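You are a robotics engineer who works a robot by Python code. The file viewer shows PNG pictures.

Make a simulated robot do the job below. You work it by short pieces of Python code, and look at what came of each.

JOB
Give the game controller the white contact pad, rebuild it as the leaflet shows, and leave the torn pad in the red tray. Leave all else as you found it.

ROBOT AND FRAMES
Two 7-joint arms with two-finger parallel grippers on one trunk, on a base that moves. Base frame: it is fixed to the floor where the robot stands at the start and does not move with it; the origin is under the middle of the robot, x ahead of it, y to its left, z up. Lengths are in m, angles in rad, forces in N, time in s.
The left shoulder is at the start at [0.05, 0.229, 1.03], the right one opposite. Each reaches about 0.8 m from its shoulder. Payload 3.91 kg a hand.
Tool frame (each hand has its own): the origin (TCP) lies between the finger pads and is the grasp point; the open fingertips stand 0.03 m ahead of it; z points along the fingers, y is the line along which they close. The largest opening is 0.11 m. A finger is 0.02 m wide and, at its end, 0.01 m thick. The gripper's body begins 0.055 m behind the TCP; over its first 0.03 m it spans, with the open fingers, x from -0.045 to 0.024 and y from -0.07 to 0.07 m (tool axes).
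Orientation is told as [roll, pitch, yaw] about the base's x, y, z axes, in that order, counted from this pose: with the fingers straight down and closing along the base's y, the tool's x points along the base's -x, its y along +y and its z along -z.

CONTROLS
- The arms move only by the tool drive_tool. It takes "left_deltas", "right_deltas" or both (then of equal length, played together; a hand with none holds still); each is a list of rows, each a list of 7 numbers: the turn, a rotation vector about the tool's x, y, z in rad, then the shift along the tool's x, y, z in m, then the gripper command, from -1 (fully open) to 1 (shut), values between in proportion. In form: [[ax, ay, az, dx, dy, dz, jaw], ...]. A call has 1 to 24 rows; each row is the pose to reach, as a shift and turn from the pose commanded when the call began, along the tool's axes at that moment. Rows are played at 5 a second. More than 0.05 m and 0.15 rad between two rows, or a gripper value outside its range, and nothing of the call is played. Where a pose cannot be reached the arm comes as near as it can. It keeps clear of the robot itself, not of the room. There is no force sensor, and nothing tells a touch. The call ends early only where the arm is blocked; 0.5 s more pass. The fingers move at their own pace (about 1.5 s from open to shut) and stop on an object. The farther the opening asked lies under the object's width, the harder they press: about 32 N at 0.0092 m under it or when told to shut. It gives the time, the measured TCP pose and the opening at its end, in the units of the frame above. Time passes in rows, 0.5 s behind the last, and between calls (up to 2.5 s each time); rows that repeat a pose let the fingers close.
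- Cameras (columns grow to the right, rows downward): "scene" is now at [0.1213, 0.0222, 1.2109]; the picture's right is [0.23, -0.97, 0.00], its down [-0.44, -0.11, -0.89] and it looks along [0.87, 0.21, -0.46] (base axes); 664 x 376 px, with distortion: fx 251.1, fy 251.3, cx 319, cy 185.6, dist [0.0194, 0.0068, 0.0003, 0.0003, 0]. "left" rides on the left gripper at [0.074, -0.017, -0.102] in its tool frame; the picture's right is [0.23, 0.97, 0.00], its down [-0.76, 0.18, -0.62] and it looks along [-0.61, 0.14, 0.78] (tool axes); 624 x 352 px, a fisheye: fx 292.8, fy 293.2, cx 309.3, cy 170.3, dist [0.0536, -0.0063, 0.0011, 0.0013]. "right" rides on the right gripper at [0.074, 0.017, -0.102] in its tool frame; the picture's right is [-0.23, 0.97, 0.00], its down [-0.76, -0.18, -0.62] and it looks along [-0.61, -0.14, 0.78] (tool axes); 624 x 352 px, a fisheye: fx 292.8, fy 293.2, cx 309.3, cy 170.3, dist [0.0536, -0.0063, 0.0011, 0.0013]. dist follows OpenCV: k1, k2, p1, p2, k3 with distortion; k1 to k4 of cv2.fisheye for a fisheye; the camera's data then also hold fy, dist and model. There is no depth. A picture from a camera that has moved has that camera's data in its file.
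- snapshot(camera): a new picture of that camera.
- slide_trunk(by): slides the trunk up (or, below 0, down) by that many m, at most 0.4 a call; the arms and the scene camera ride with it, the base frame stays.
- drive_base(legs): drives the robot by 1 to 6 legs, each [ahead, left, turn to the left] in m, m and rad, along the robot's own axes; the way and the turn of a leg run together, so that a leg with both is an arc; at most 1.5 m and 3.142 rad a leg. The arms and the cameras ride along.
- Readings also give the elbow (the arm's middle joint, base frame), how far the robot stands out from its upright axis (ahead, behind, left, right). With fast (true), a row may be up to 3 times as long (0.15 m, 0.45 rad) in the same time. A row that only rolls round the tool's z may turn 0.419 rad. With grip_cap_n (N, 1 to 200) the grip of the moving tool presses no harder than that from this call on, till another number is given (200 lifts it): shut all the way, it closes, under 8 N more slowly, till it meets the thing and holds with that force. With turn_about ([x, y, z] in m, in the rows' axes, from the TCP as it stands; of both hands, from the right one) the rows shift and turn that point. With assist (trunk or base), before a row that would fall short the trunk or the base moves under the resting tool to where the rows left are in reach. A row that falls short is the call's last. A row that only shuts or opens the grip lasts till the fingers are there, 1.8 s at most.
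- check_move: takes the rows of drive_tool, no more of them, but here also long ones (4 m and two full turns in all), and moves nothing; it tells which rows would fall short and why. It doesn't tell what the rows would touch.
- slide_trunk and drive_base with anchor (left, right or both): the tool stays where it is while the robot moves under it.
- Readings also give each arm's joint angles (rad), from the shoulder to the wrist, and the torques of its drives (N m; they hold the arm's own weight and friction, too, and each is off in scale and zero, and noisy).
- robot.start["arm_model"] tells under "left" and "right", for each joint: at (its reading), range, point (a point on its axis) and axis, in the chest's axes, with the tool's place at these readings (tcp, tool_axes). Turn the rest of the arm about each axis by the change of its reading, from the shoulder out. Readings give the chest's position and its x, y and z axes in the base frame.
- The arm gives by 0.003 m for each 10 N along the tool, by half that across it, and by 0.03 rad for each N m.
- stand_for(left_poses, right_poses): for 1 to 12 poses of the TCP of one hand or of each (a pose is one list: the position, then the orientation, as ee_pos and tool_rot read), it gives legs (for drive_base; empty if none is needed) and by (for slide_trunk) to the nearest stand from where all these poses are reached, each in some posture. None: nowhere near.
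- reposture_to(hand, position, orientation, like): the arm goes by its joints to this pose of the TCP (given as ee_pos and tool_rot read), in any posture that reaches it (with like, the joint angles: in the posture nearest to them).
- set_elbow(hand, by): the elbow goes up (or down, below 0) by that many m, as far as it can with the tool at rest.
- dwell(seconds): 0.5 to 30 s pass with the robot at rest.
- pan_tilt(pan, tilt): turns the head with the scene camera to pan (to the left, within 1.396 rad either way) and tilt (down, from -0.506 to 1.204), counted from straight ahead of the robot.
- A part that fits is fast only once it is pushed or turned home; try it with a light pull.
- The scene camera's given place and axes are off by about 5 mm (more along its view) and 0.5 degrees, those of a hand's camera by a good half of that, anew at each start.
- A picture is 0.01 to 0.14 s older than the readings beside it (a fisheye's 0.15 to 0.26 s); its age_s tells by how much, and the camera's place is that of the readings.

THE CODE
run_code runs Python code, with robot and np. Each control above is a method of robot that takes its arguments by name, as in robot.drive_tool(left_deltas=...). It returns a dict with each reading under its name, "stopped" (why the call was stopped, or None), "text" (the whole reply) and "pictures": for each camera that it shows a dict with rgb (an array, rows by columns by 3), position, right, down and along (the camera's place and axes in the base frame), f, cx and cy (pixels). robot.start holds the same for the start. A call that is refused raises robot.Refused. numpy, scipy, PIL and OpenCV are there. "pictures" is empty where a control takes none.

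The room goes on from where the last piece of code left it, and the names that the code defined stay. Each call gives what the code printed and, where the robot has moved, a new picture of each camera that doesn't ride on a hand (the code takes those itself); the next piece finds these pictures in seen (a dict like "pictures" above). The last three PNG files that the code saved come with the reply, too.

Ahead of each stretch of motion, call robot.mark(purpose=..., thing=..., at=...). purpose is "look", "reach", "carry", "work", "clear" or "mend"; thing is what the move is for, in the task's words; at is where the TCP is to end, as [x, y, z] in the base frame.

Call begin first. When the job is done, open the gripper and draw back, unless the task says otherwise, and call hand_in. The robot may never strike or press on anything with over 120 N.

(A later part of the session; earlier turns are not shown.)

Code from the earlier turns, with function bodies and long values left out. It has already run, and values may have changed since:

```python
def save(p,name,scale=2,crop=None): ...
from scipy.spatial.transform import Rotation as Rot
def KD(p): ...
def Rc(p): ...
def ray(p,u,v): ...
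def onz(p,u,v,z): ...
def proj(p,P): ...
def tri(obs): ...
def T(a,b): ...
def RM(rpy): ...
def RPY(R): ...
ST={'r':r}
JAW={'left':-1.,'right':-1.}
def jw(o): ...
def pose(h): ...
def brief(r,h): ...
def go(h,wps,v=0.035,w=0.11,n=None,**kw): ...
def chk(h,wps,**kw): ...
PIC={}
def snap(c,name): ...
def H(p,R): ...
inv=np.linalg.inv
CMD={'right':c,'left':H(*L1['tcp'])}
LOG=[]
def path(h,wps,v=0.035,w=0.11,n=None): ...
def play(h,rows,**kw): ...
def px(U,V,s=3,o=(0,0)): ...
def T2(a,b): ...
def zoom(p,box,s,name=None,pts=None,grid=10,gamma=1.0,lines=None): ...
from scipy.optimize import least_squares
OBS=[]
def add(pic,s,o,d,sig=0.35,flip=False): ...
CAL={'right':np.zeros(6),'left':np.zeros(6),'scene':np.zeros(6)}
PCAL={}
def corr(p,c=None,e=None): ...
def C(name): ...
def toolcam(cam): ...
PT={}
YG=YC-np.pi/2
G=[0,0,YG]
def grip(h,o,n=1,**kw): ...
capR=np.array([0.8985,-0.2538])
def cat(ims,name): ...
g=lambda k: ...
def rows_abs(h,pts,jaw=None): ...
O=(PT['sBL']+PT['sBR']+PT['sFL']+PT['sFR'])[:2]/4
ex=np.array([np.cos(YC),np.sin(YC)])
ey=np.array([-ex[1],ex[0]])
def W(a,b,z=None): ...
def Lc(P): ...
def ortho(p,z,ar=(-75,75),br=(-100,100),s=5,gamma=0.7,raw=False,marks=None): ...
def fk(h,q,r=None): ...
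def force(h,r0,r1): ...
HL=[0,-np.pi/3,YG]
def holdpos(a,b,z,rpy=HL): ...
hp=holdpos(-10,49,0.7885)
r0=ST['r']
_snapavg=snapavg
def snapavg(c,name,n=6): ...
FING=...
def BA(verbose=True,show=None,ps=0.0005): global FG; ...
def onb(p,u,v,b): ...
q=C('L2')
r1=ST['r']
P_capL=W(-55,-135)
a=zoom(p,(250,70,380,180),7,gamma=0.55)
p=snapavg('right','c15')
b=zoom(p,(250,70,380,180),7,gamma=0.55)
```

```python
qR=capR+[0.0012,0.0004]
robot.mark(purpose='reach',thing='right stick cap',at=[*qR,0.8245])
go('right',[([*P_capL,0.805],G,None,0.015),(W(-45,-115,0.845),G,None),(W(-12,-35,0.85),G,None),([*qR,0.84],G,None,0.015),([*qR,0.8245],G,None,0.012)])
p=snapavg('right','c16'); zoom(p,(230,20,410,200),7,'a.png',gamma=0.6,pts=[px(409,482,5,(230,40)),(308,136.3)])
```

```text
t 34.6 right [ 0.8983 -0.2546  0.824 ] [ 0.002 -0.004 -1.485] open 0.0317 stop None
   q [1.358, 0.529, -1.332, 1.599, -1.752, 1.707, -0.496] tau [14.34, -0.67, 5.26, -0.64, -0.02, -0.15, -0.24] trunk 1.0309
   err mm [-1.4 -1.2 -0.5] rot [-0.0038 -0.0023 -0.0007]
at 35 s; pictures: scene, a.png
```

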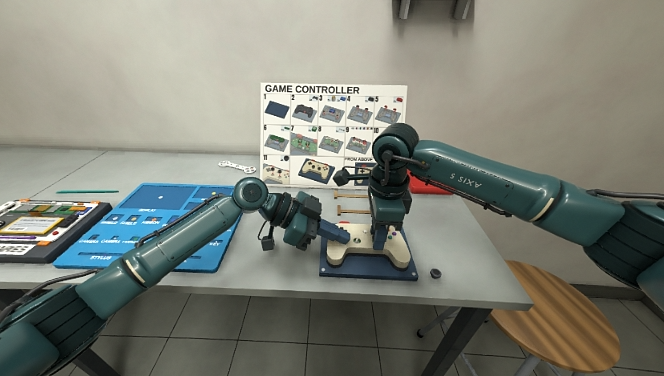

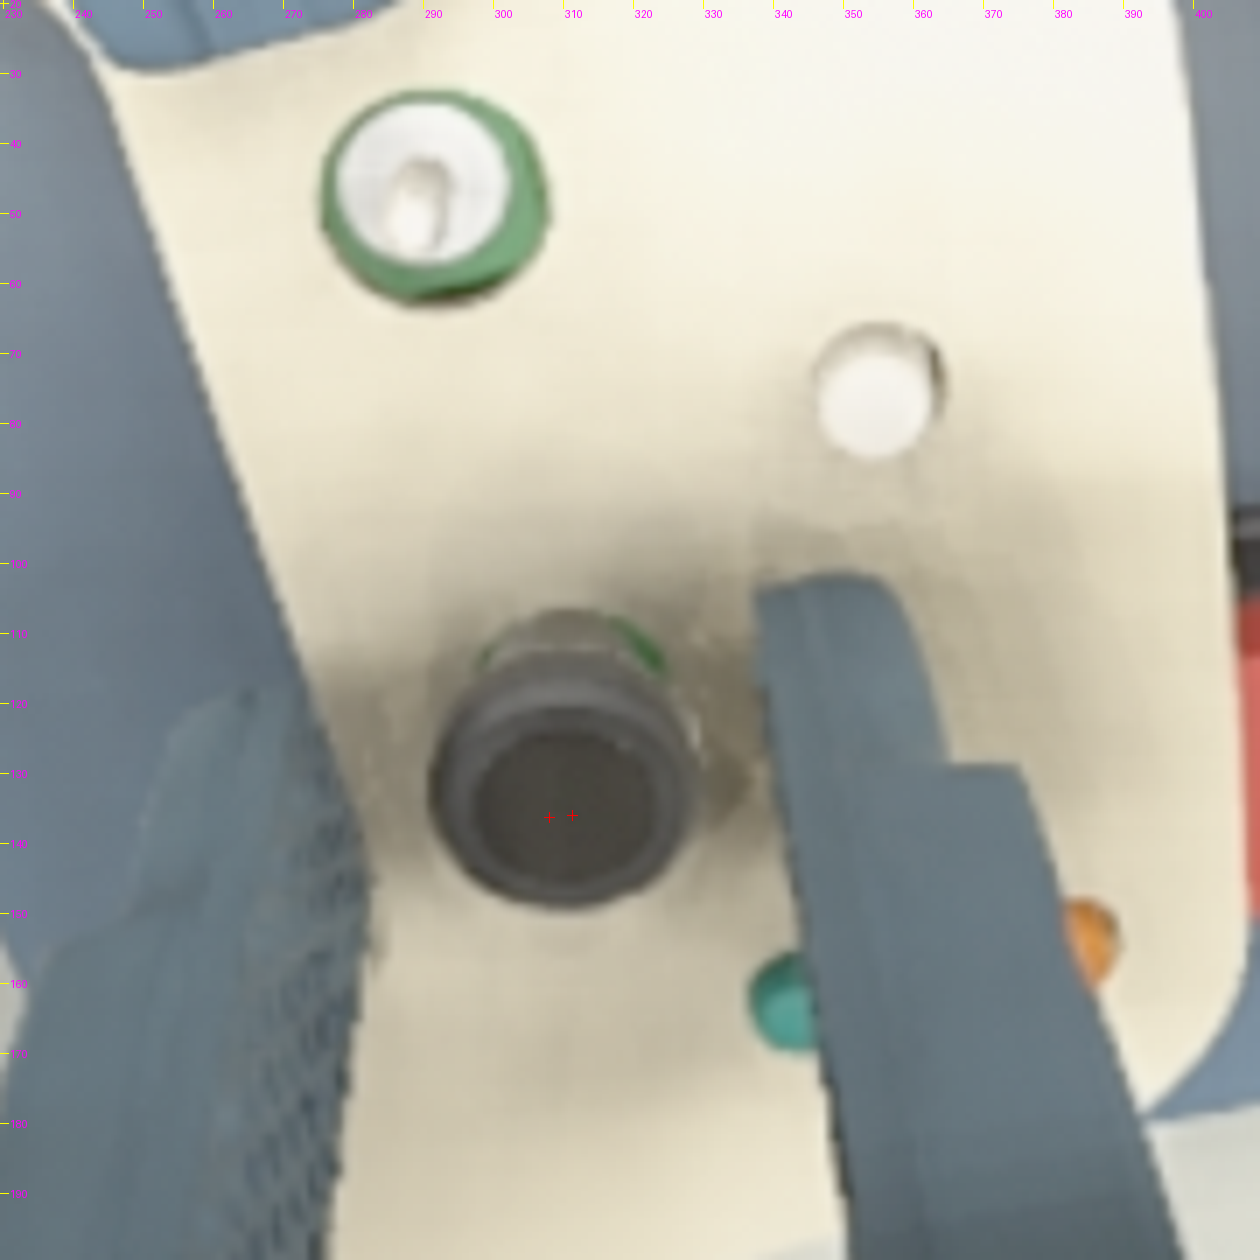

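```python
def play2(lr,rr,**kw):
    n=max(len(lr),len(rr)); lr=lr+[lr[-1]]*(n-len(lr)); rr=rr+[rr[-1]]*(n-len(rr))
    r=robot.drive_tool(left_deltas=lr,right_deltas=rr,**kw); ST['r']=r
    for h,rows in (('left',lr),('right',rr)):
        JAW[h]=rows[-1][6]; CMD[h]=CMD[h]@H(rows[-1][3:6],Rot.from_rotvec(rows[-1][:3]).as_matrix())
        brief(r,h); p,R=pose(h); print('   err mm',np.round((p-CMD[h][:3,3])*1000,1),'rot',np.round(Rot.from_matrix(R@CMD[h][:3,:3].T).as_rotvec(),4)); LOG.append((h,CMD[h].copy(),r))
    if r['stopped']: print(r['text'])
    return r
grip('right',0.0)
p=snapavg('right','c17')
robot.mark(purpose='work',thing='right stick cap',at=[*qR,0.85])
r1=ST['r']
play2(rows_abs('left',[(hp+[-0.001,-0.002,-0.010],),(hp+[-0.001,-0.002,-0.012],)]),rows_abs('right',[([*qR,0.8245],),([*qR,0.8255],),([*qR,0.828],),([*qR,0.831],)]))
print(force('left',r0,ST['r']),force('right',r1,ST['r']))
p=snapavg('right','c18'); m=np.stack([g('c17'),g('c18'),g('c18')],2); zoom({'rgb':m},(160,0,460,230),5,'b.png',gamma=0.6)
```

```text
t 35.7 right [ 0.8987 -0.2531  0.8228] [-0.004 -0.005 -1.484] open 0.0185 stop None
   q [1.358, 0.529, -1.332, 1.595, -1.751, 1.707, -0.499] tau [14.72, -0.78, 5.06, -0.96, 0.11, -0.08, -0.26] trunk 1.0309
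   err mm [-1.   0.3 -1.7] rot [-0.0053  0.0036  0.0003]
t 37.7 left [ 0.8882 -0.1691  0.8132] [ 0.021 -1.076 -1.501] open 0.0 stop None
   q [0.871, 0.396, -0.932, 1.492, 1.707, -1.044, -0.951] tau [4.44, 3.67, -1.64, -0.15, -2.02, -1.86, 0.07] trunk 1.0311
   err mm [ 2.5 -1.9 13.5] rot [-0.0279 -0.0125  0.0016]
t 37.7 right [ 0.8981 -0.2533  0.8291] [-0.002 -0.005 -1.484] open 0.0185 stop None
   q [1.368, 0.525, -1.326, 1.593, -1.742, 1.717, -0.497] tau [14.7, -0.03, 5.26, -0.55, 0.01, -0.16, -0.43] trunk 1.0311
   err mm [-1.6  0.1 -1.9] rot [-0.0052  0.0016  0.0003]
[ -2.3   1.8 -21.1] [ 0.4 -0.2  0.3]
at 38 s; pictures: scene, b.png
```

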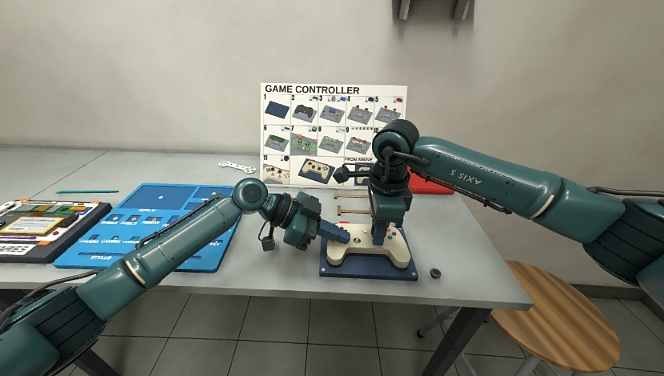

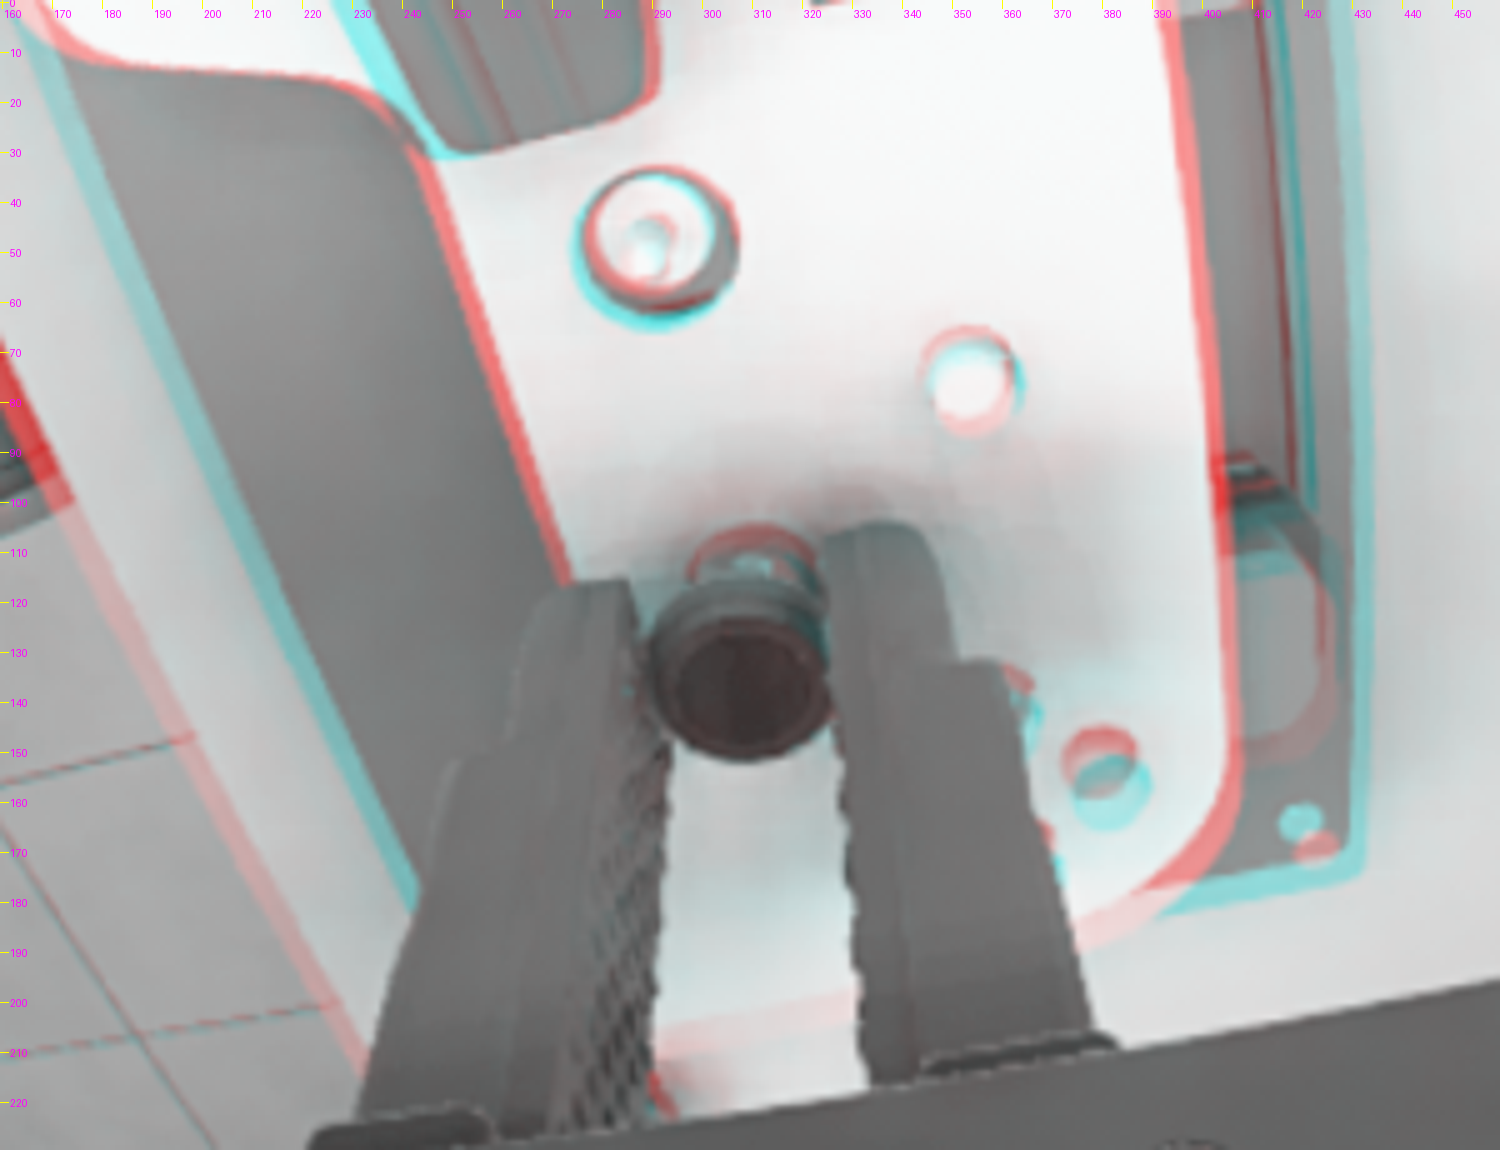

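```python
for phi in (0.26,0.17,0.08):
    HB=[0,-np.pi/3,YG-phi]; hb=holdpos(59,45,0.7833,HB); print(phi,hb)
    chk('left',[(hp+[0,0.005,0.018],HL,0.0,0.012),(hb+[0,0.005,0.022],HB,0.0,0.025),(hb+[0,0,-0.008],HB,0.0,0.012)])
ortho(C('c3'),0.7833,(30,75),(10,80),16).save('a.png')
```

```text
0.26 [ 0.96097825 -0.16348848  0.80646025]
9 every row is in reach
0.17 [ 0.95918346 -0.16325657  0.80646025]
9 every row is in reach
0.08 [ 0.95737509 -0.16318691  0.80646025]
9 every row is in reach
at 38 s; pictures: scene, a.png
```

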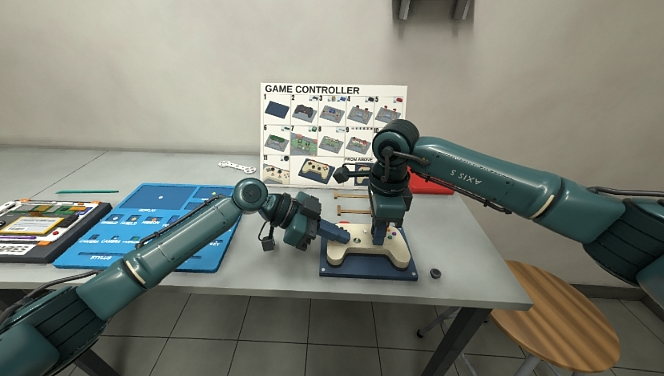

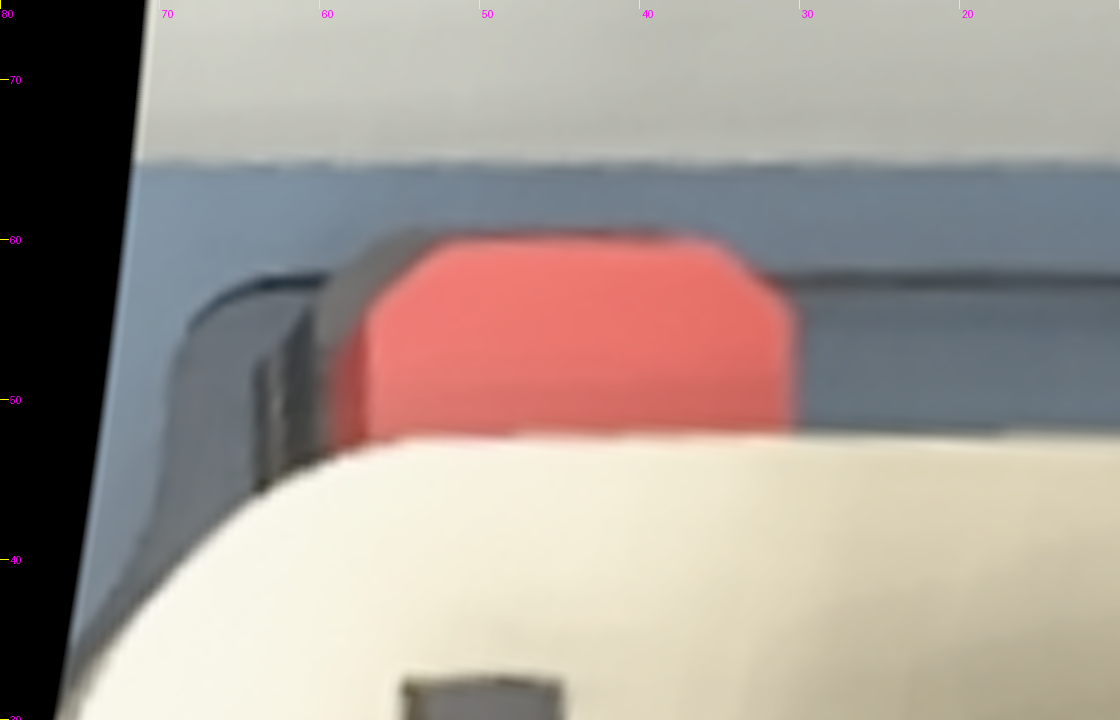

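```python
HB=[0,-np.pi/3,YG-0.2]; hb=holdpos(60,44,0.7833,HB)
P_capR=W(-55,-180)
robot.mark(purpose='carry',thing='right stick cap',at=[*P_capR,0.783])
rr=path('right',[([*qR,0.84],G,None,0.008),([*qR,0.853],G,None,0.018),(W(-42,-150,0.845),G,None),([*P_capR,0.815],G,None,0.03),([*P_capR,0.791],G,None,0.018),([*P_capR,0.7834],G,None,0.004)])
lr=rows_abs('left',[(hp+[-0.001,-0.002,-0.012],)]*2)+path('left',[(hp+[0,0.0,0.016],HL,0.0,0.01),(hb+[0,0.003,0.021],HB,0.0,0.02),(hb+[0,0,0.008],HB,0.0,0.008)])
print(len(rr),len(lr))
play2(lr,rr)
robot.mark(purpose='clear',thing='right stick cap',at=[*P_capR,0.83])
p=snapavg('right','c19'); a=zoom(p,(250,70,380,180),7,gamma=0.55)
grip('right',0.032)
p=snapavg('right','c20'); b=zoom(p,(250,70,380,180),7,gamma=0.55); cat([a,b],'a.png')
p=snapavg('left','L6'); zoom(p,(130,0,450,200),5,'b.png',gamma=0.6)
```

```text
12 11
t 41.0 left [ 0.9596 -0.1641  0.815 ] [ 0.01  -1.05  -1.691] open 0.0 stop None
   q [1.108, 0.124, -0.909, 0.82, 1.855, -1.367, -1.377] tau [15.22, -1.16, 4.98, 4.8, 0.89, 0.27, 0.07] trunk 1.0303
   err mm [-1.3  0.1  0.5] rot [-0.0034 -0.0046  0.002 ]
t 41.0 right [ 0.862  -0.4161  0.7841] [-0.004 -0.005 -1.484] open 0.0185 stop None
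   q [1.21, 1.031, -1.297, 1.878, -1.756, 1.592, -0.712] tau [11.73, 1.92, 5.24, -0.8, 0.05, -0.05, -0.33] trunk 1.0303
   err mm [-1.4  1.2  0.7] rot [-0.0053  0.0036  0.0003]
t 41.6 right [ 0.862  -0.4161  0.7843] [-0.004 -0.005 -1.484] open 0.0328 stop None
   q [1.21, 1.031, -1.297, 1.878, -1.756, 1.593, -0.71] tau [11.49, 1.8, 5.03, -0.78, 0.06, -0.16, -0.3] trunk 1.0303
   err mm [-1.4  1.2  0.9] rot [-0.0053  0.0036  0.0003]
at 42 s; pictures: scene, a.png, b.png
```

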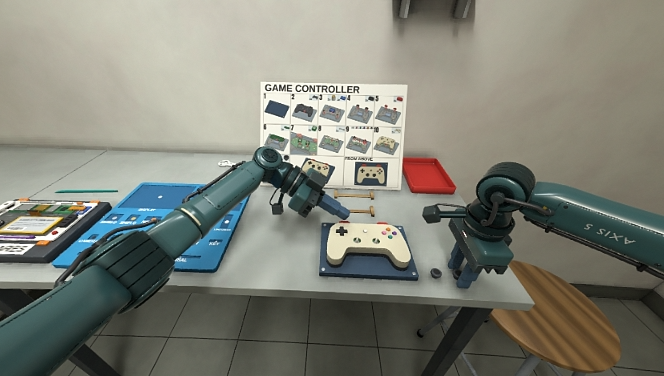

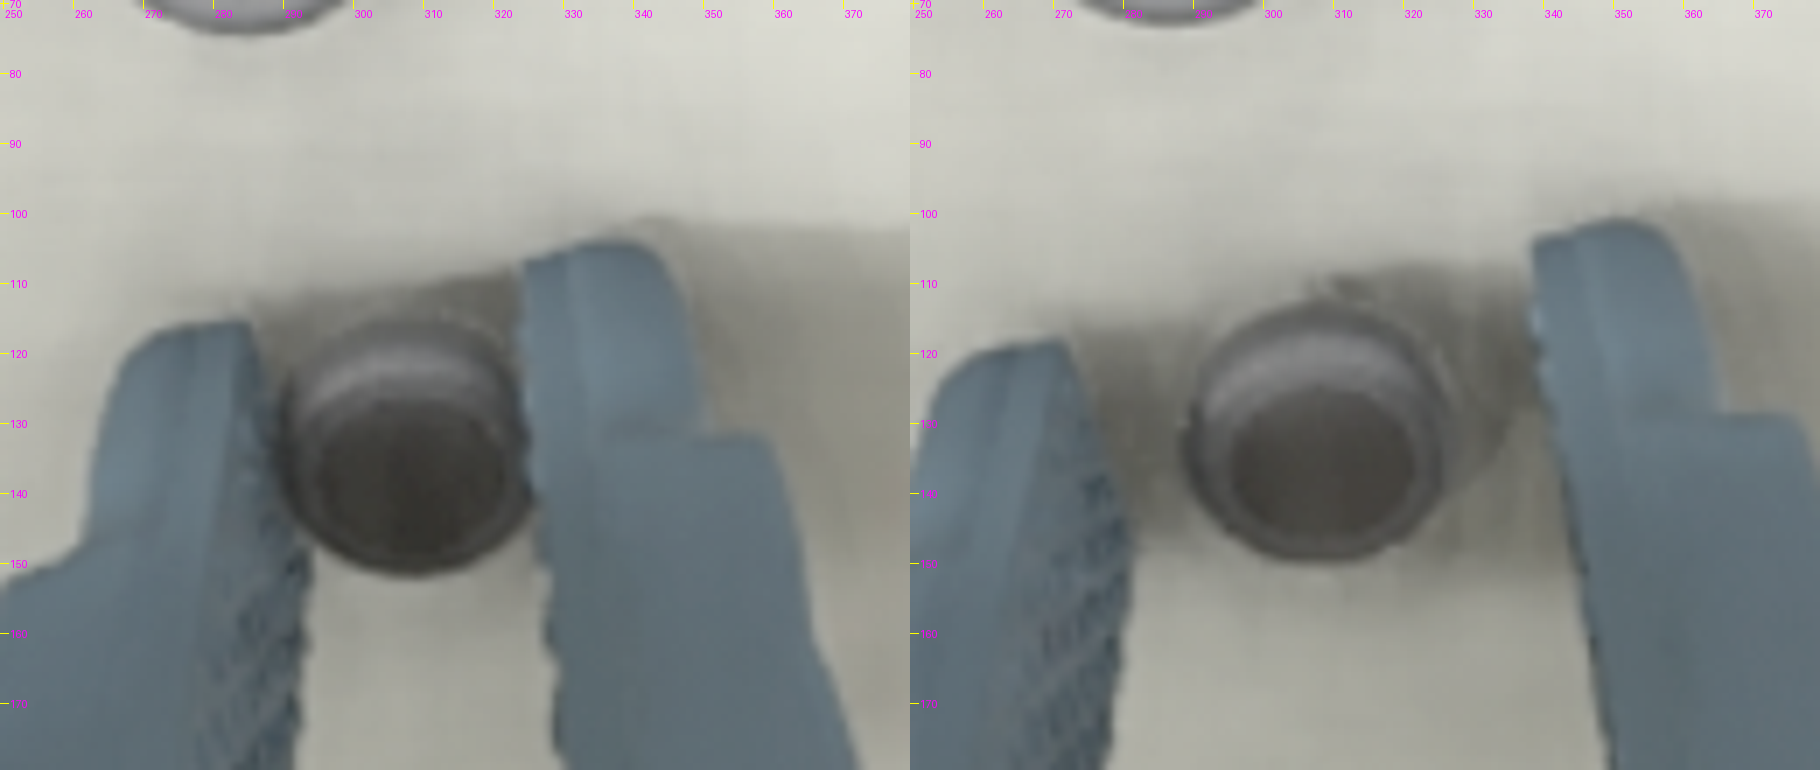

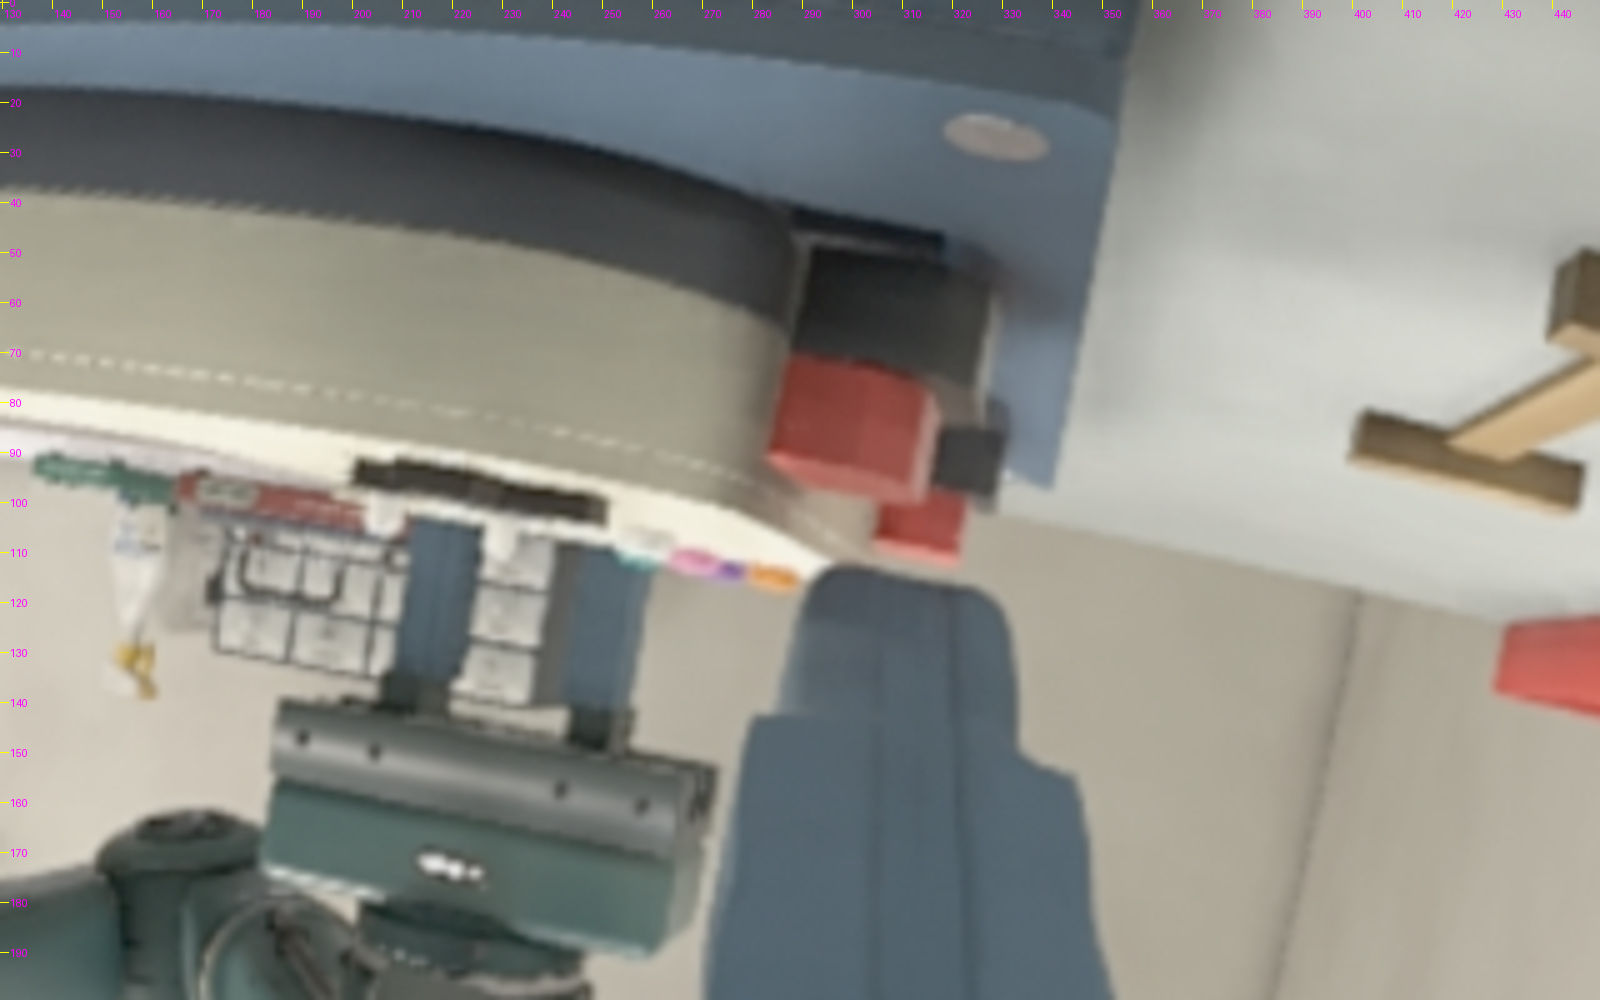

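```python
r0=ST['r']
qS=W(10.4,2)+[0.0012,0.0004]
robot.mark(purpose='reach',thing='top shell',at=[*qS,0.806])
rr=path('right',[([*P_capR,0.805],G,0.034,0.015),(W(-40,-140,0.845),G,0.05),(W(2,-20,0.855),G,0.09),([*qS,0.845],G,0.09,0.015)])
lr=path('left',[(hb+[0.001,0,0.002],HB,0.0,0.003),(hb+[0.001,0,-0.007],HB,0.0,0.003)])
play2(lr,rr); print(force('left',r0,ST['r']))
p=snapavg('right','c21'); zoom(p,(170,0,490,220),5,'a.png',gamma=0.6)
p=snapavg('left','L7'); zoom(p,(130,0,450,200),5,'b.png',gamma=0.6)
s=snapavg('scene','S9'); zoom(s,(250,120,430,290),8,'c.png',gamma=0.7)
chk('right',[([*qS,0.806],G,0.09,0.015)])
```

```text
t 44.0 left [ 0.9627 -0.1639  0.8054] [ 0.019 -1.065 -1.7  ] open 0.0 stop None
   q [1.101, 0.106, -0.899, 0.771, 1.859, -1.37, -1.421] tau [10.47, 0.29, 1.3, 2.31, -1.09, -0.13, 0.02] trunk 1.0287
   err mm [0.8 0.3 5.9] rot [-0.0188 -0.0071  0.0008]
t 44.0 right [ 0.9121 -0.2286  0.8451] [ 0.004 -0.004 -1.483] open 0.0903 stop None
   q [1.419, 0.435, -1.332, 1.485, -1.73, 1.735, -0.51] tau [16.54, -0.54, 4.83, -1.52, 0.04, -0.24, -0.3] trunk 1.0287
   err mm [-1.9  1.3  0.1] rot [-0.0036 -0.0043  0.0013]
[ -0.3   1.  -11.1]
4 every row is in reach
at 44 s; pictures: scene, a.png, b.png, c.png
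```

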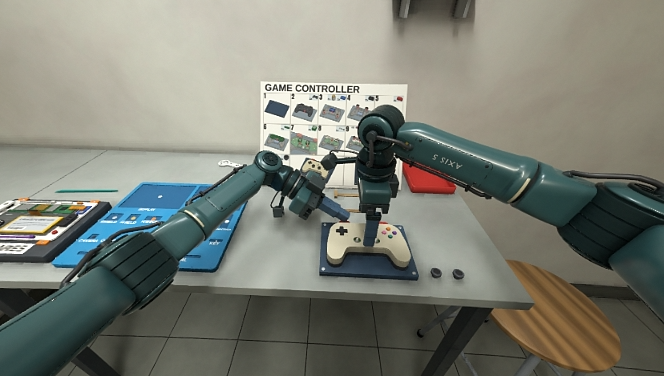

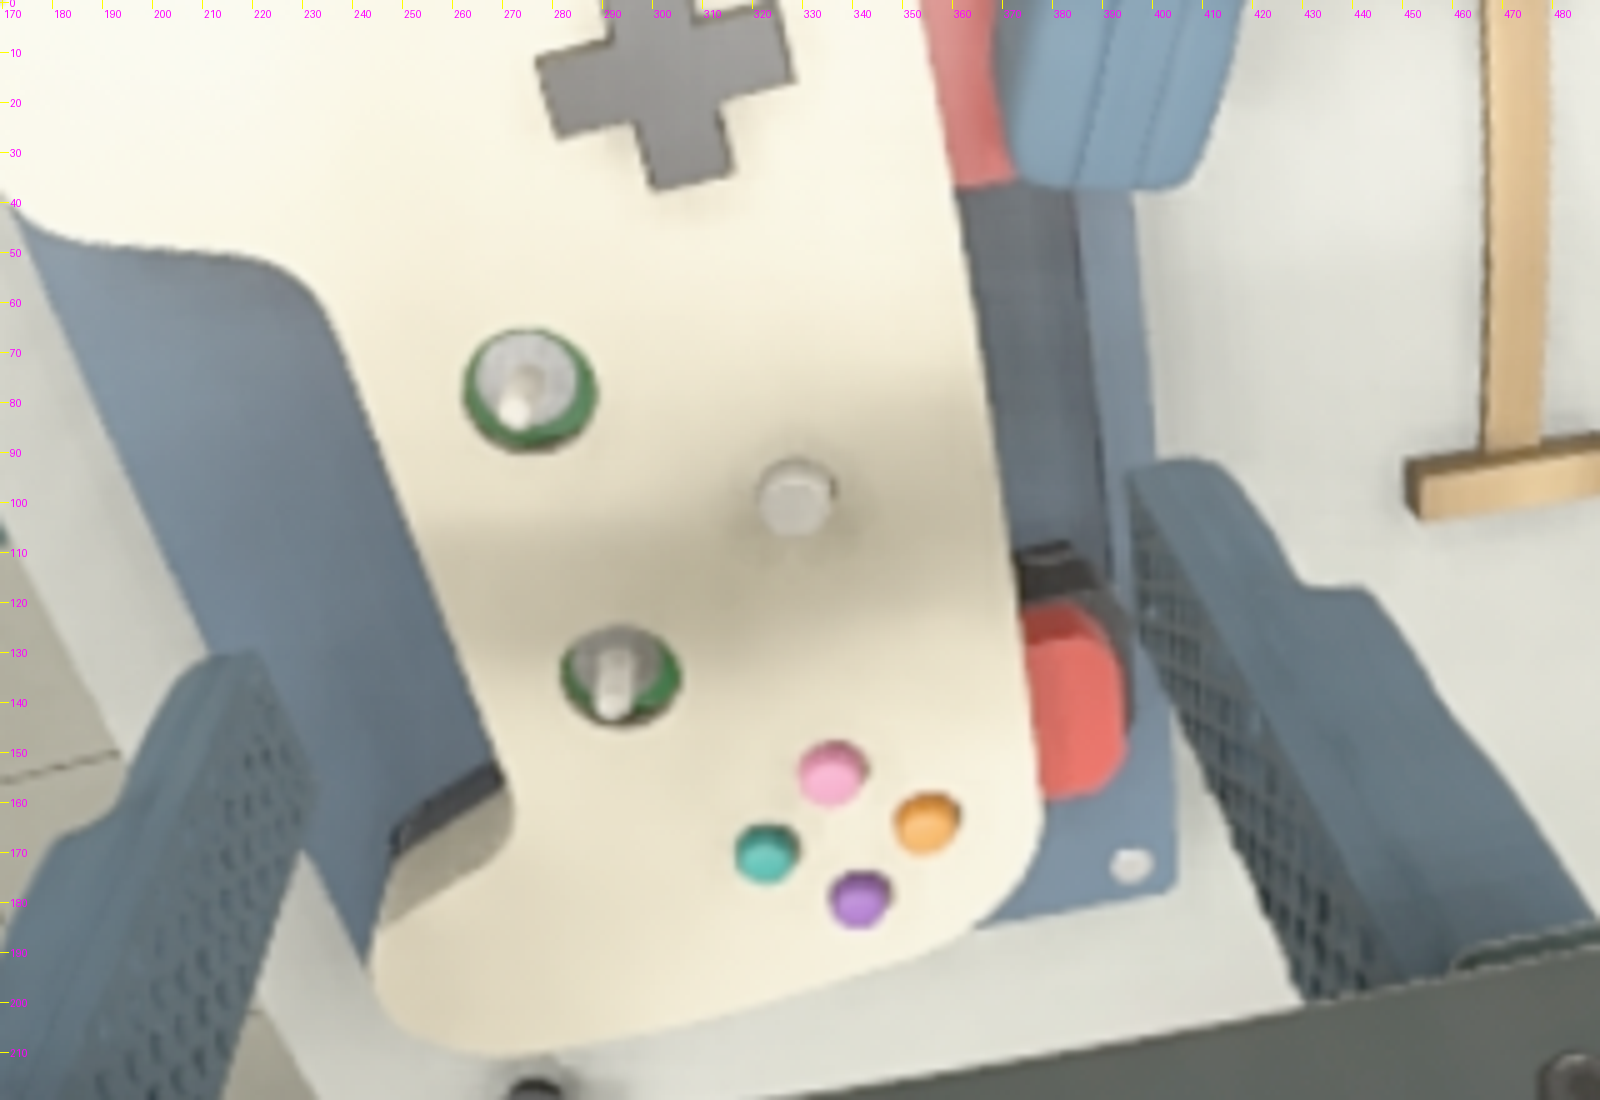

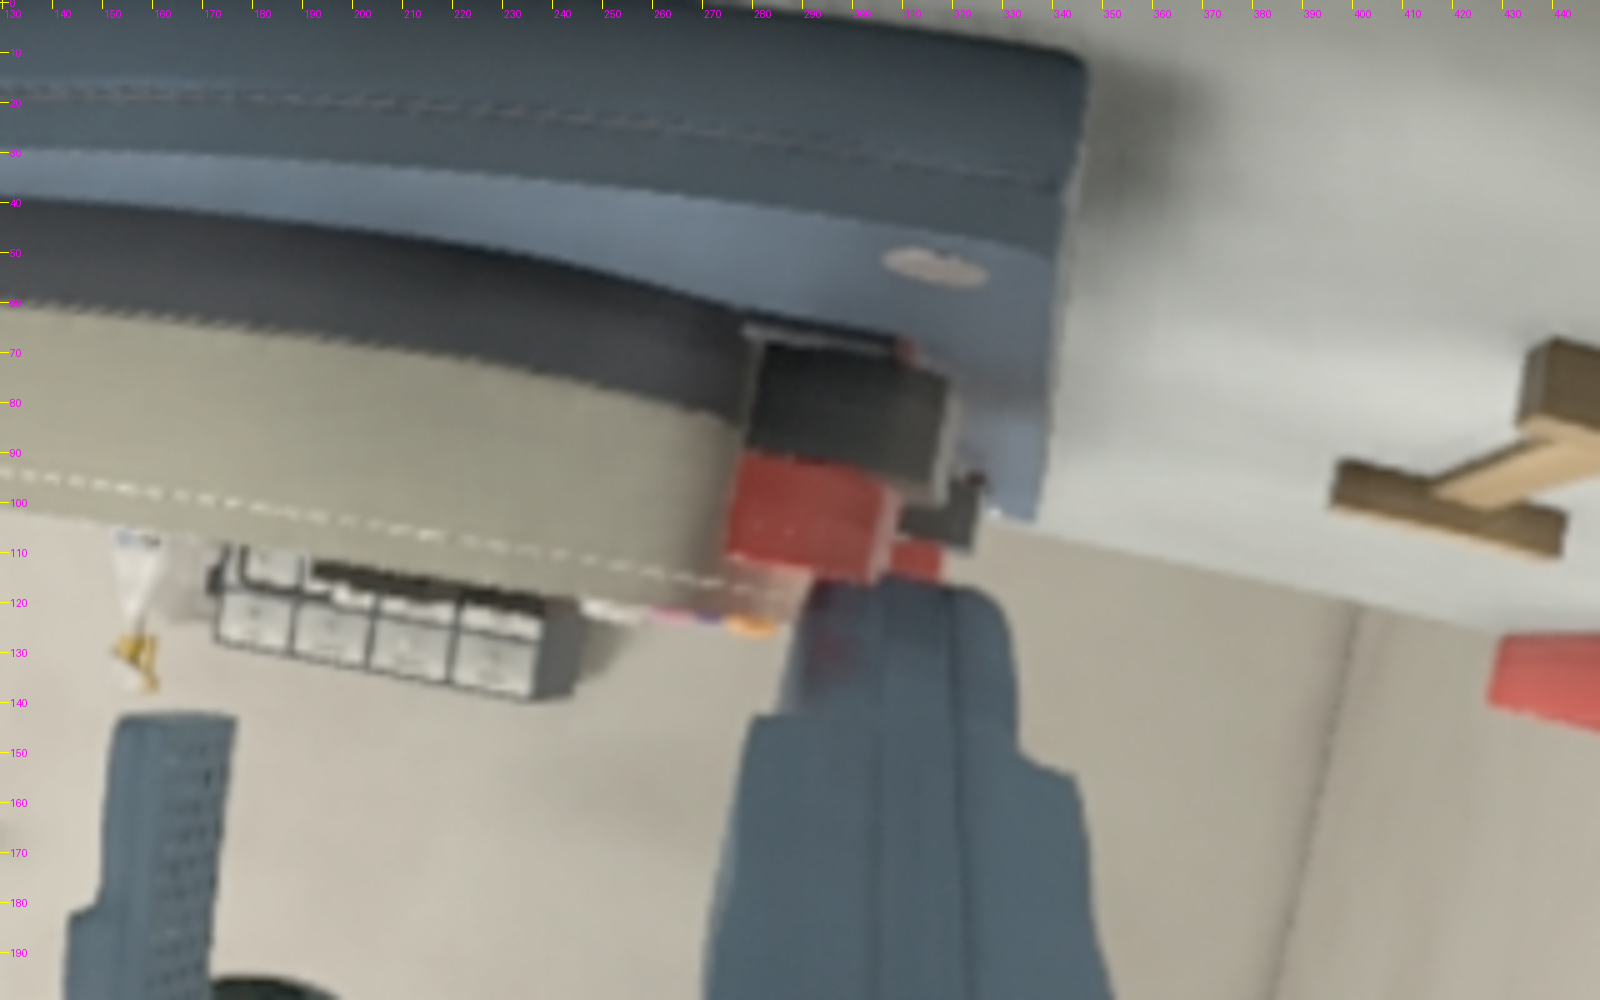

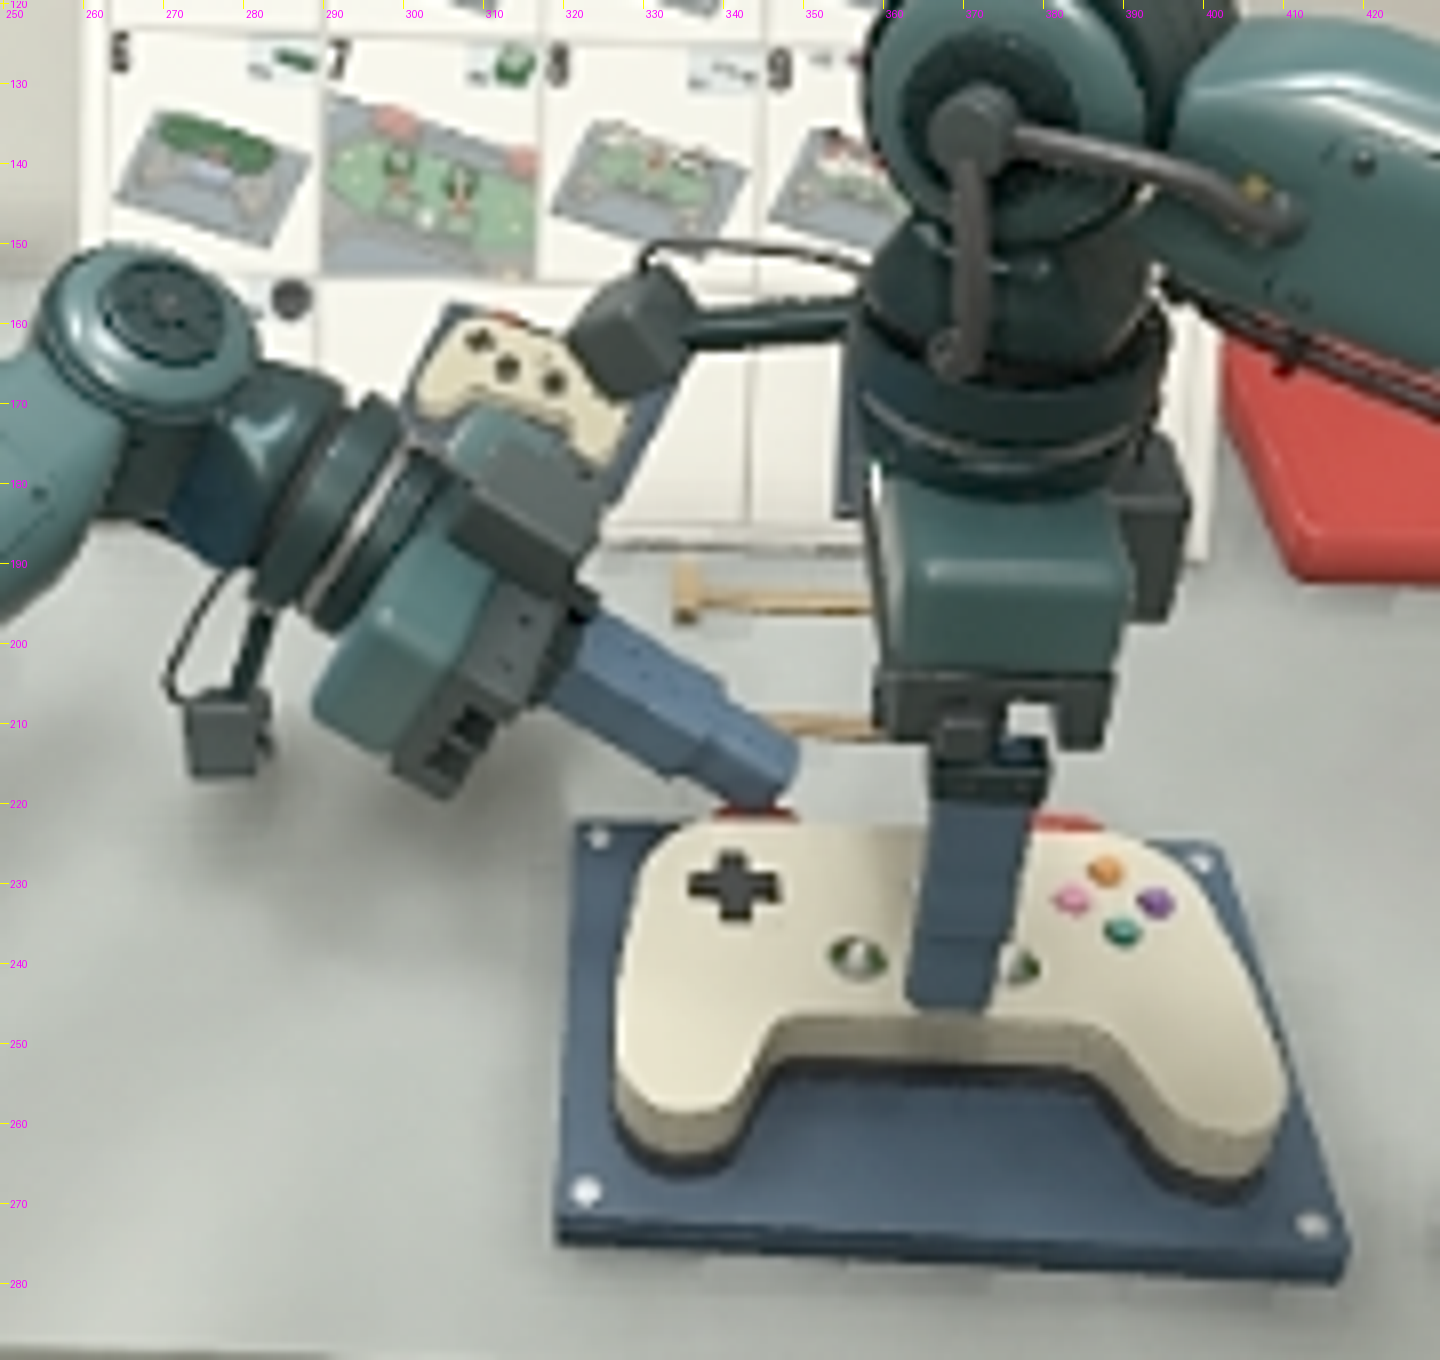

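```python
def ontool(p,u,v,T_,axis,val):
    Ti=inv(T_); o=(Ti@np.r_[p['position'],1])[:3]; d=Ti[:3,:3]@ray(p,u,v); return o+d*(val-o[axis])/d[axis]
TL=H(*pose('left'))
for UV in [(575,530),(607,505),(470,465),(607,470)]:
    x=ontool(C('S9'),*px(*UV,8,(250,120)),TL,0,-0.045); X=(TL@np.r_[x,1])[:3]; print(x.round(3),Lc(X).round(0),X[2].round(3))
print('right cam',Lc(C('c21')['position']),C('c21')['position'][2])
# cameras' own estimate of the TCP
def tcp_from_cam(name):
    p=PIC[name]; q=toolcam(p['cam']); R=Rc(p)@Rc(q).T; return np.array(p['position'])-R@q['position'],R
def inhand(name,u,v,z):
    """point at world height z seen at (u,v), in the tool frame (mm), by the picture alone"""
    p=PIC[name]; t,R=tcp_from_cam(name); X=onz(corr(p),u,v,z); return (R.T@(X-t)*1000).round(2)
for UV in [(345,350),(470,700),(965,230),(1030,700)]: print(inhand('c21',*px(*UV,5,(170,0)),0.7887))
```

```text
[-0.045 -0.006 -0.064] [66. 99.] 0.876
[-0.045  0.011 -0.058] [82. 90.] 0.873
[-0.045 -0.006 -0.098] [ 72. 128.] 0.892
[-0.045  0.025 -0.062] [97. 91.] 0.875
right cam [28.97315587 78.09498737] 0.9493656654013388
[ 30.8  -34.01  56.45]
[-18.52 -34.52  56.68]
[28.34 37.09 56.68]
[-35.    37.19  56.97]
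at 44 s; pictures: none, as the robot has not moved
```

```python
qS=qS+ex*0.0013
go('right',[([*qS,0.8058],G,0.086,0.014)])
p=snapavg('right','c22')
grip('right',0.0,grip_cap_n=32)
p=snapavg('right','c23'); m=np.stack([g('c22'),g('c23'),g('c23')],2); zoom({'rgb':m},(150,0,480,230),5,'a.png',gamma=0.6)
p=snapavg('left','L8'); zoom(p,(130,0,450,200),5,'b.png',gamma=0.6)
```

```text
t 45.1 right [ 0.9138 -0.2282  0.8061] [-0.004 -0.006 -1.483] open 0.0863 stop None
   q [1.36, 0.433, -1.367, 1.466, -1.772, 1.67, -0.527] tau [14.99, -0.82, 4.76, -0.75, 0.1, -0.21, -0.34] trunk 1.0287
   err mm [-1.5  1.6  0.3] rot [-0.0063  0.0035  0.0013]
t 46.3 right [ 0.9125 -0.2279  0.8064] [-0.006 -0.006 -1.481] open 0.0692 stop None
   q [1.36, 0.435, -1.367, 1.47, -1.772, 1.672, -0.527] tau [16.66, -0.6, 5.78, -0.9, -0.28, -0.3, -0.3] trunk 1.0287
   err mm [-2.8  1.9  0.6] rot [-0.0065  0.0054  0.0033]
at 46 s; pictures: scene, a.png, b.png
```

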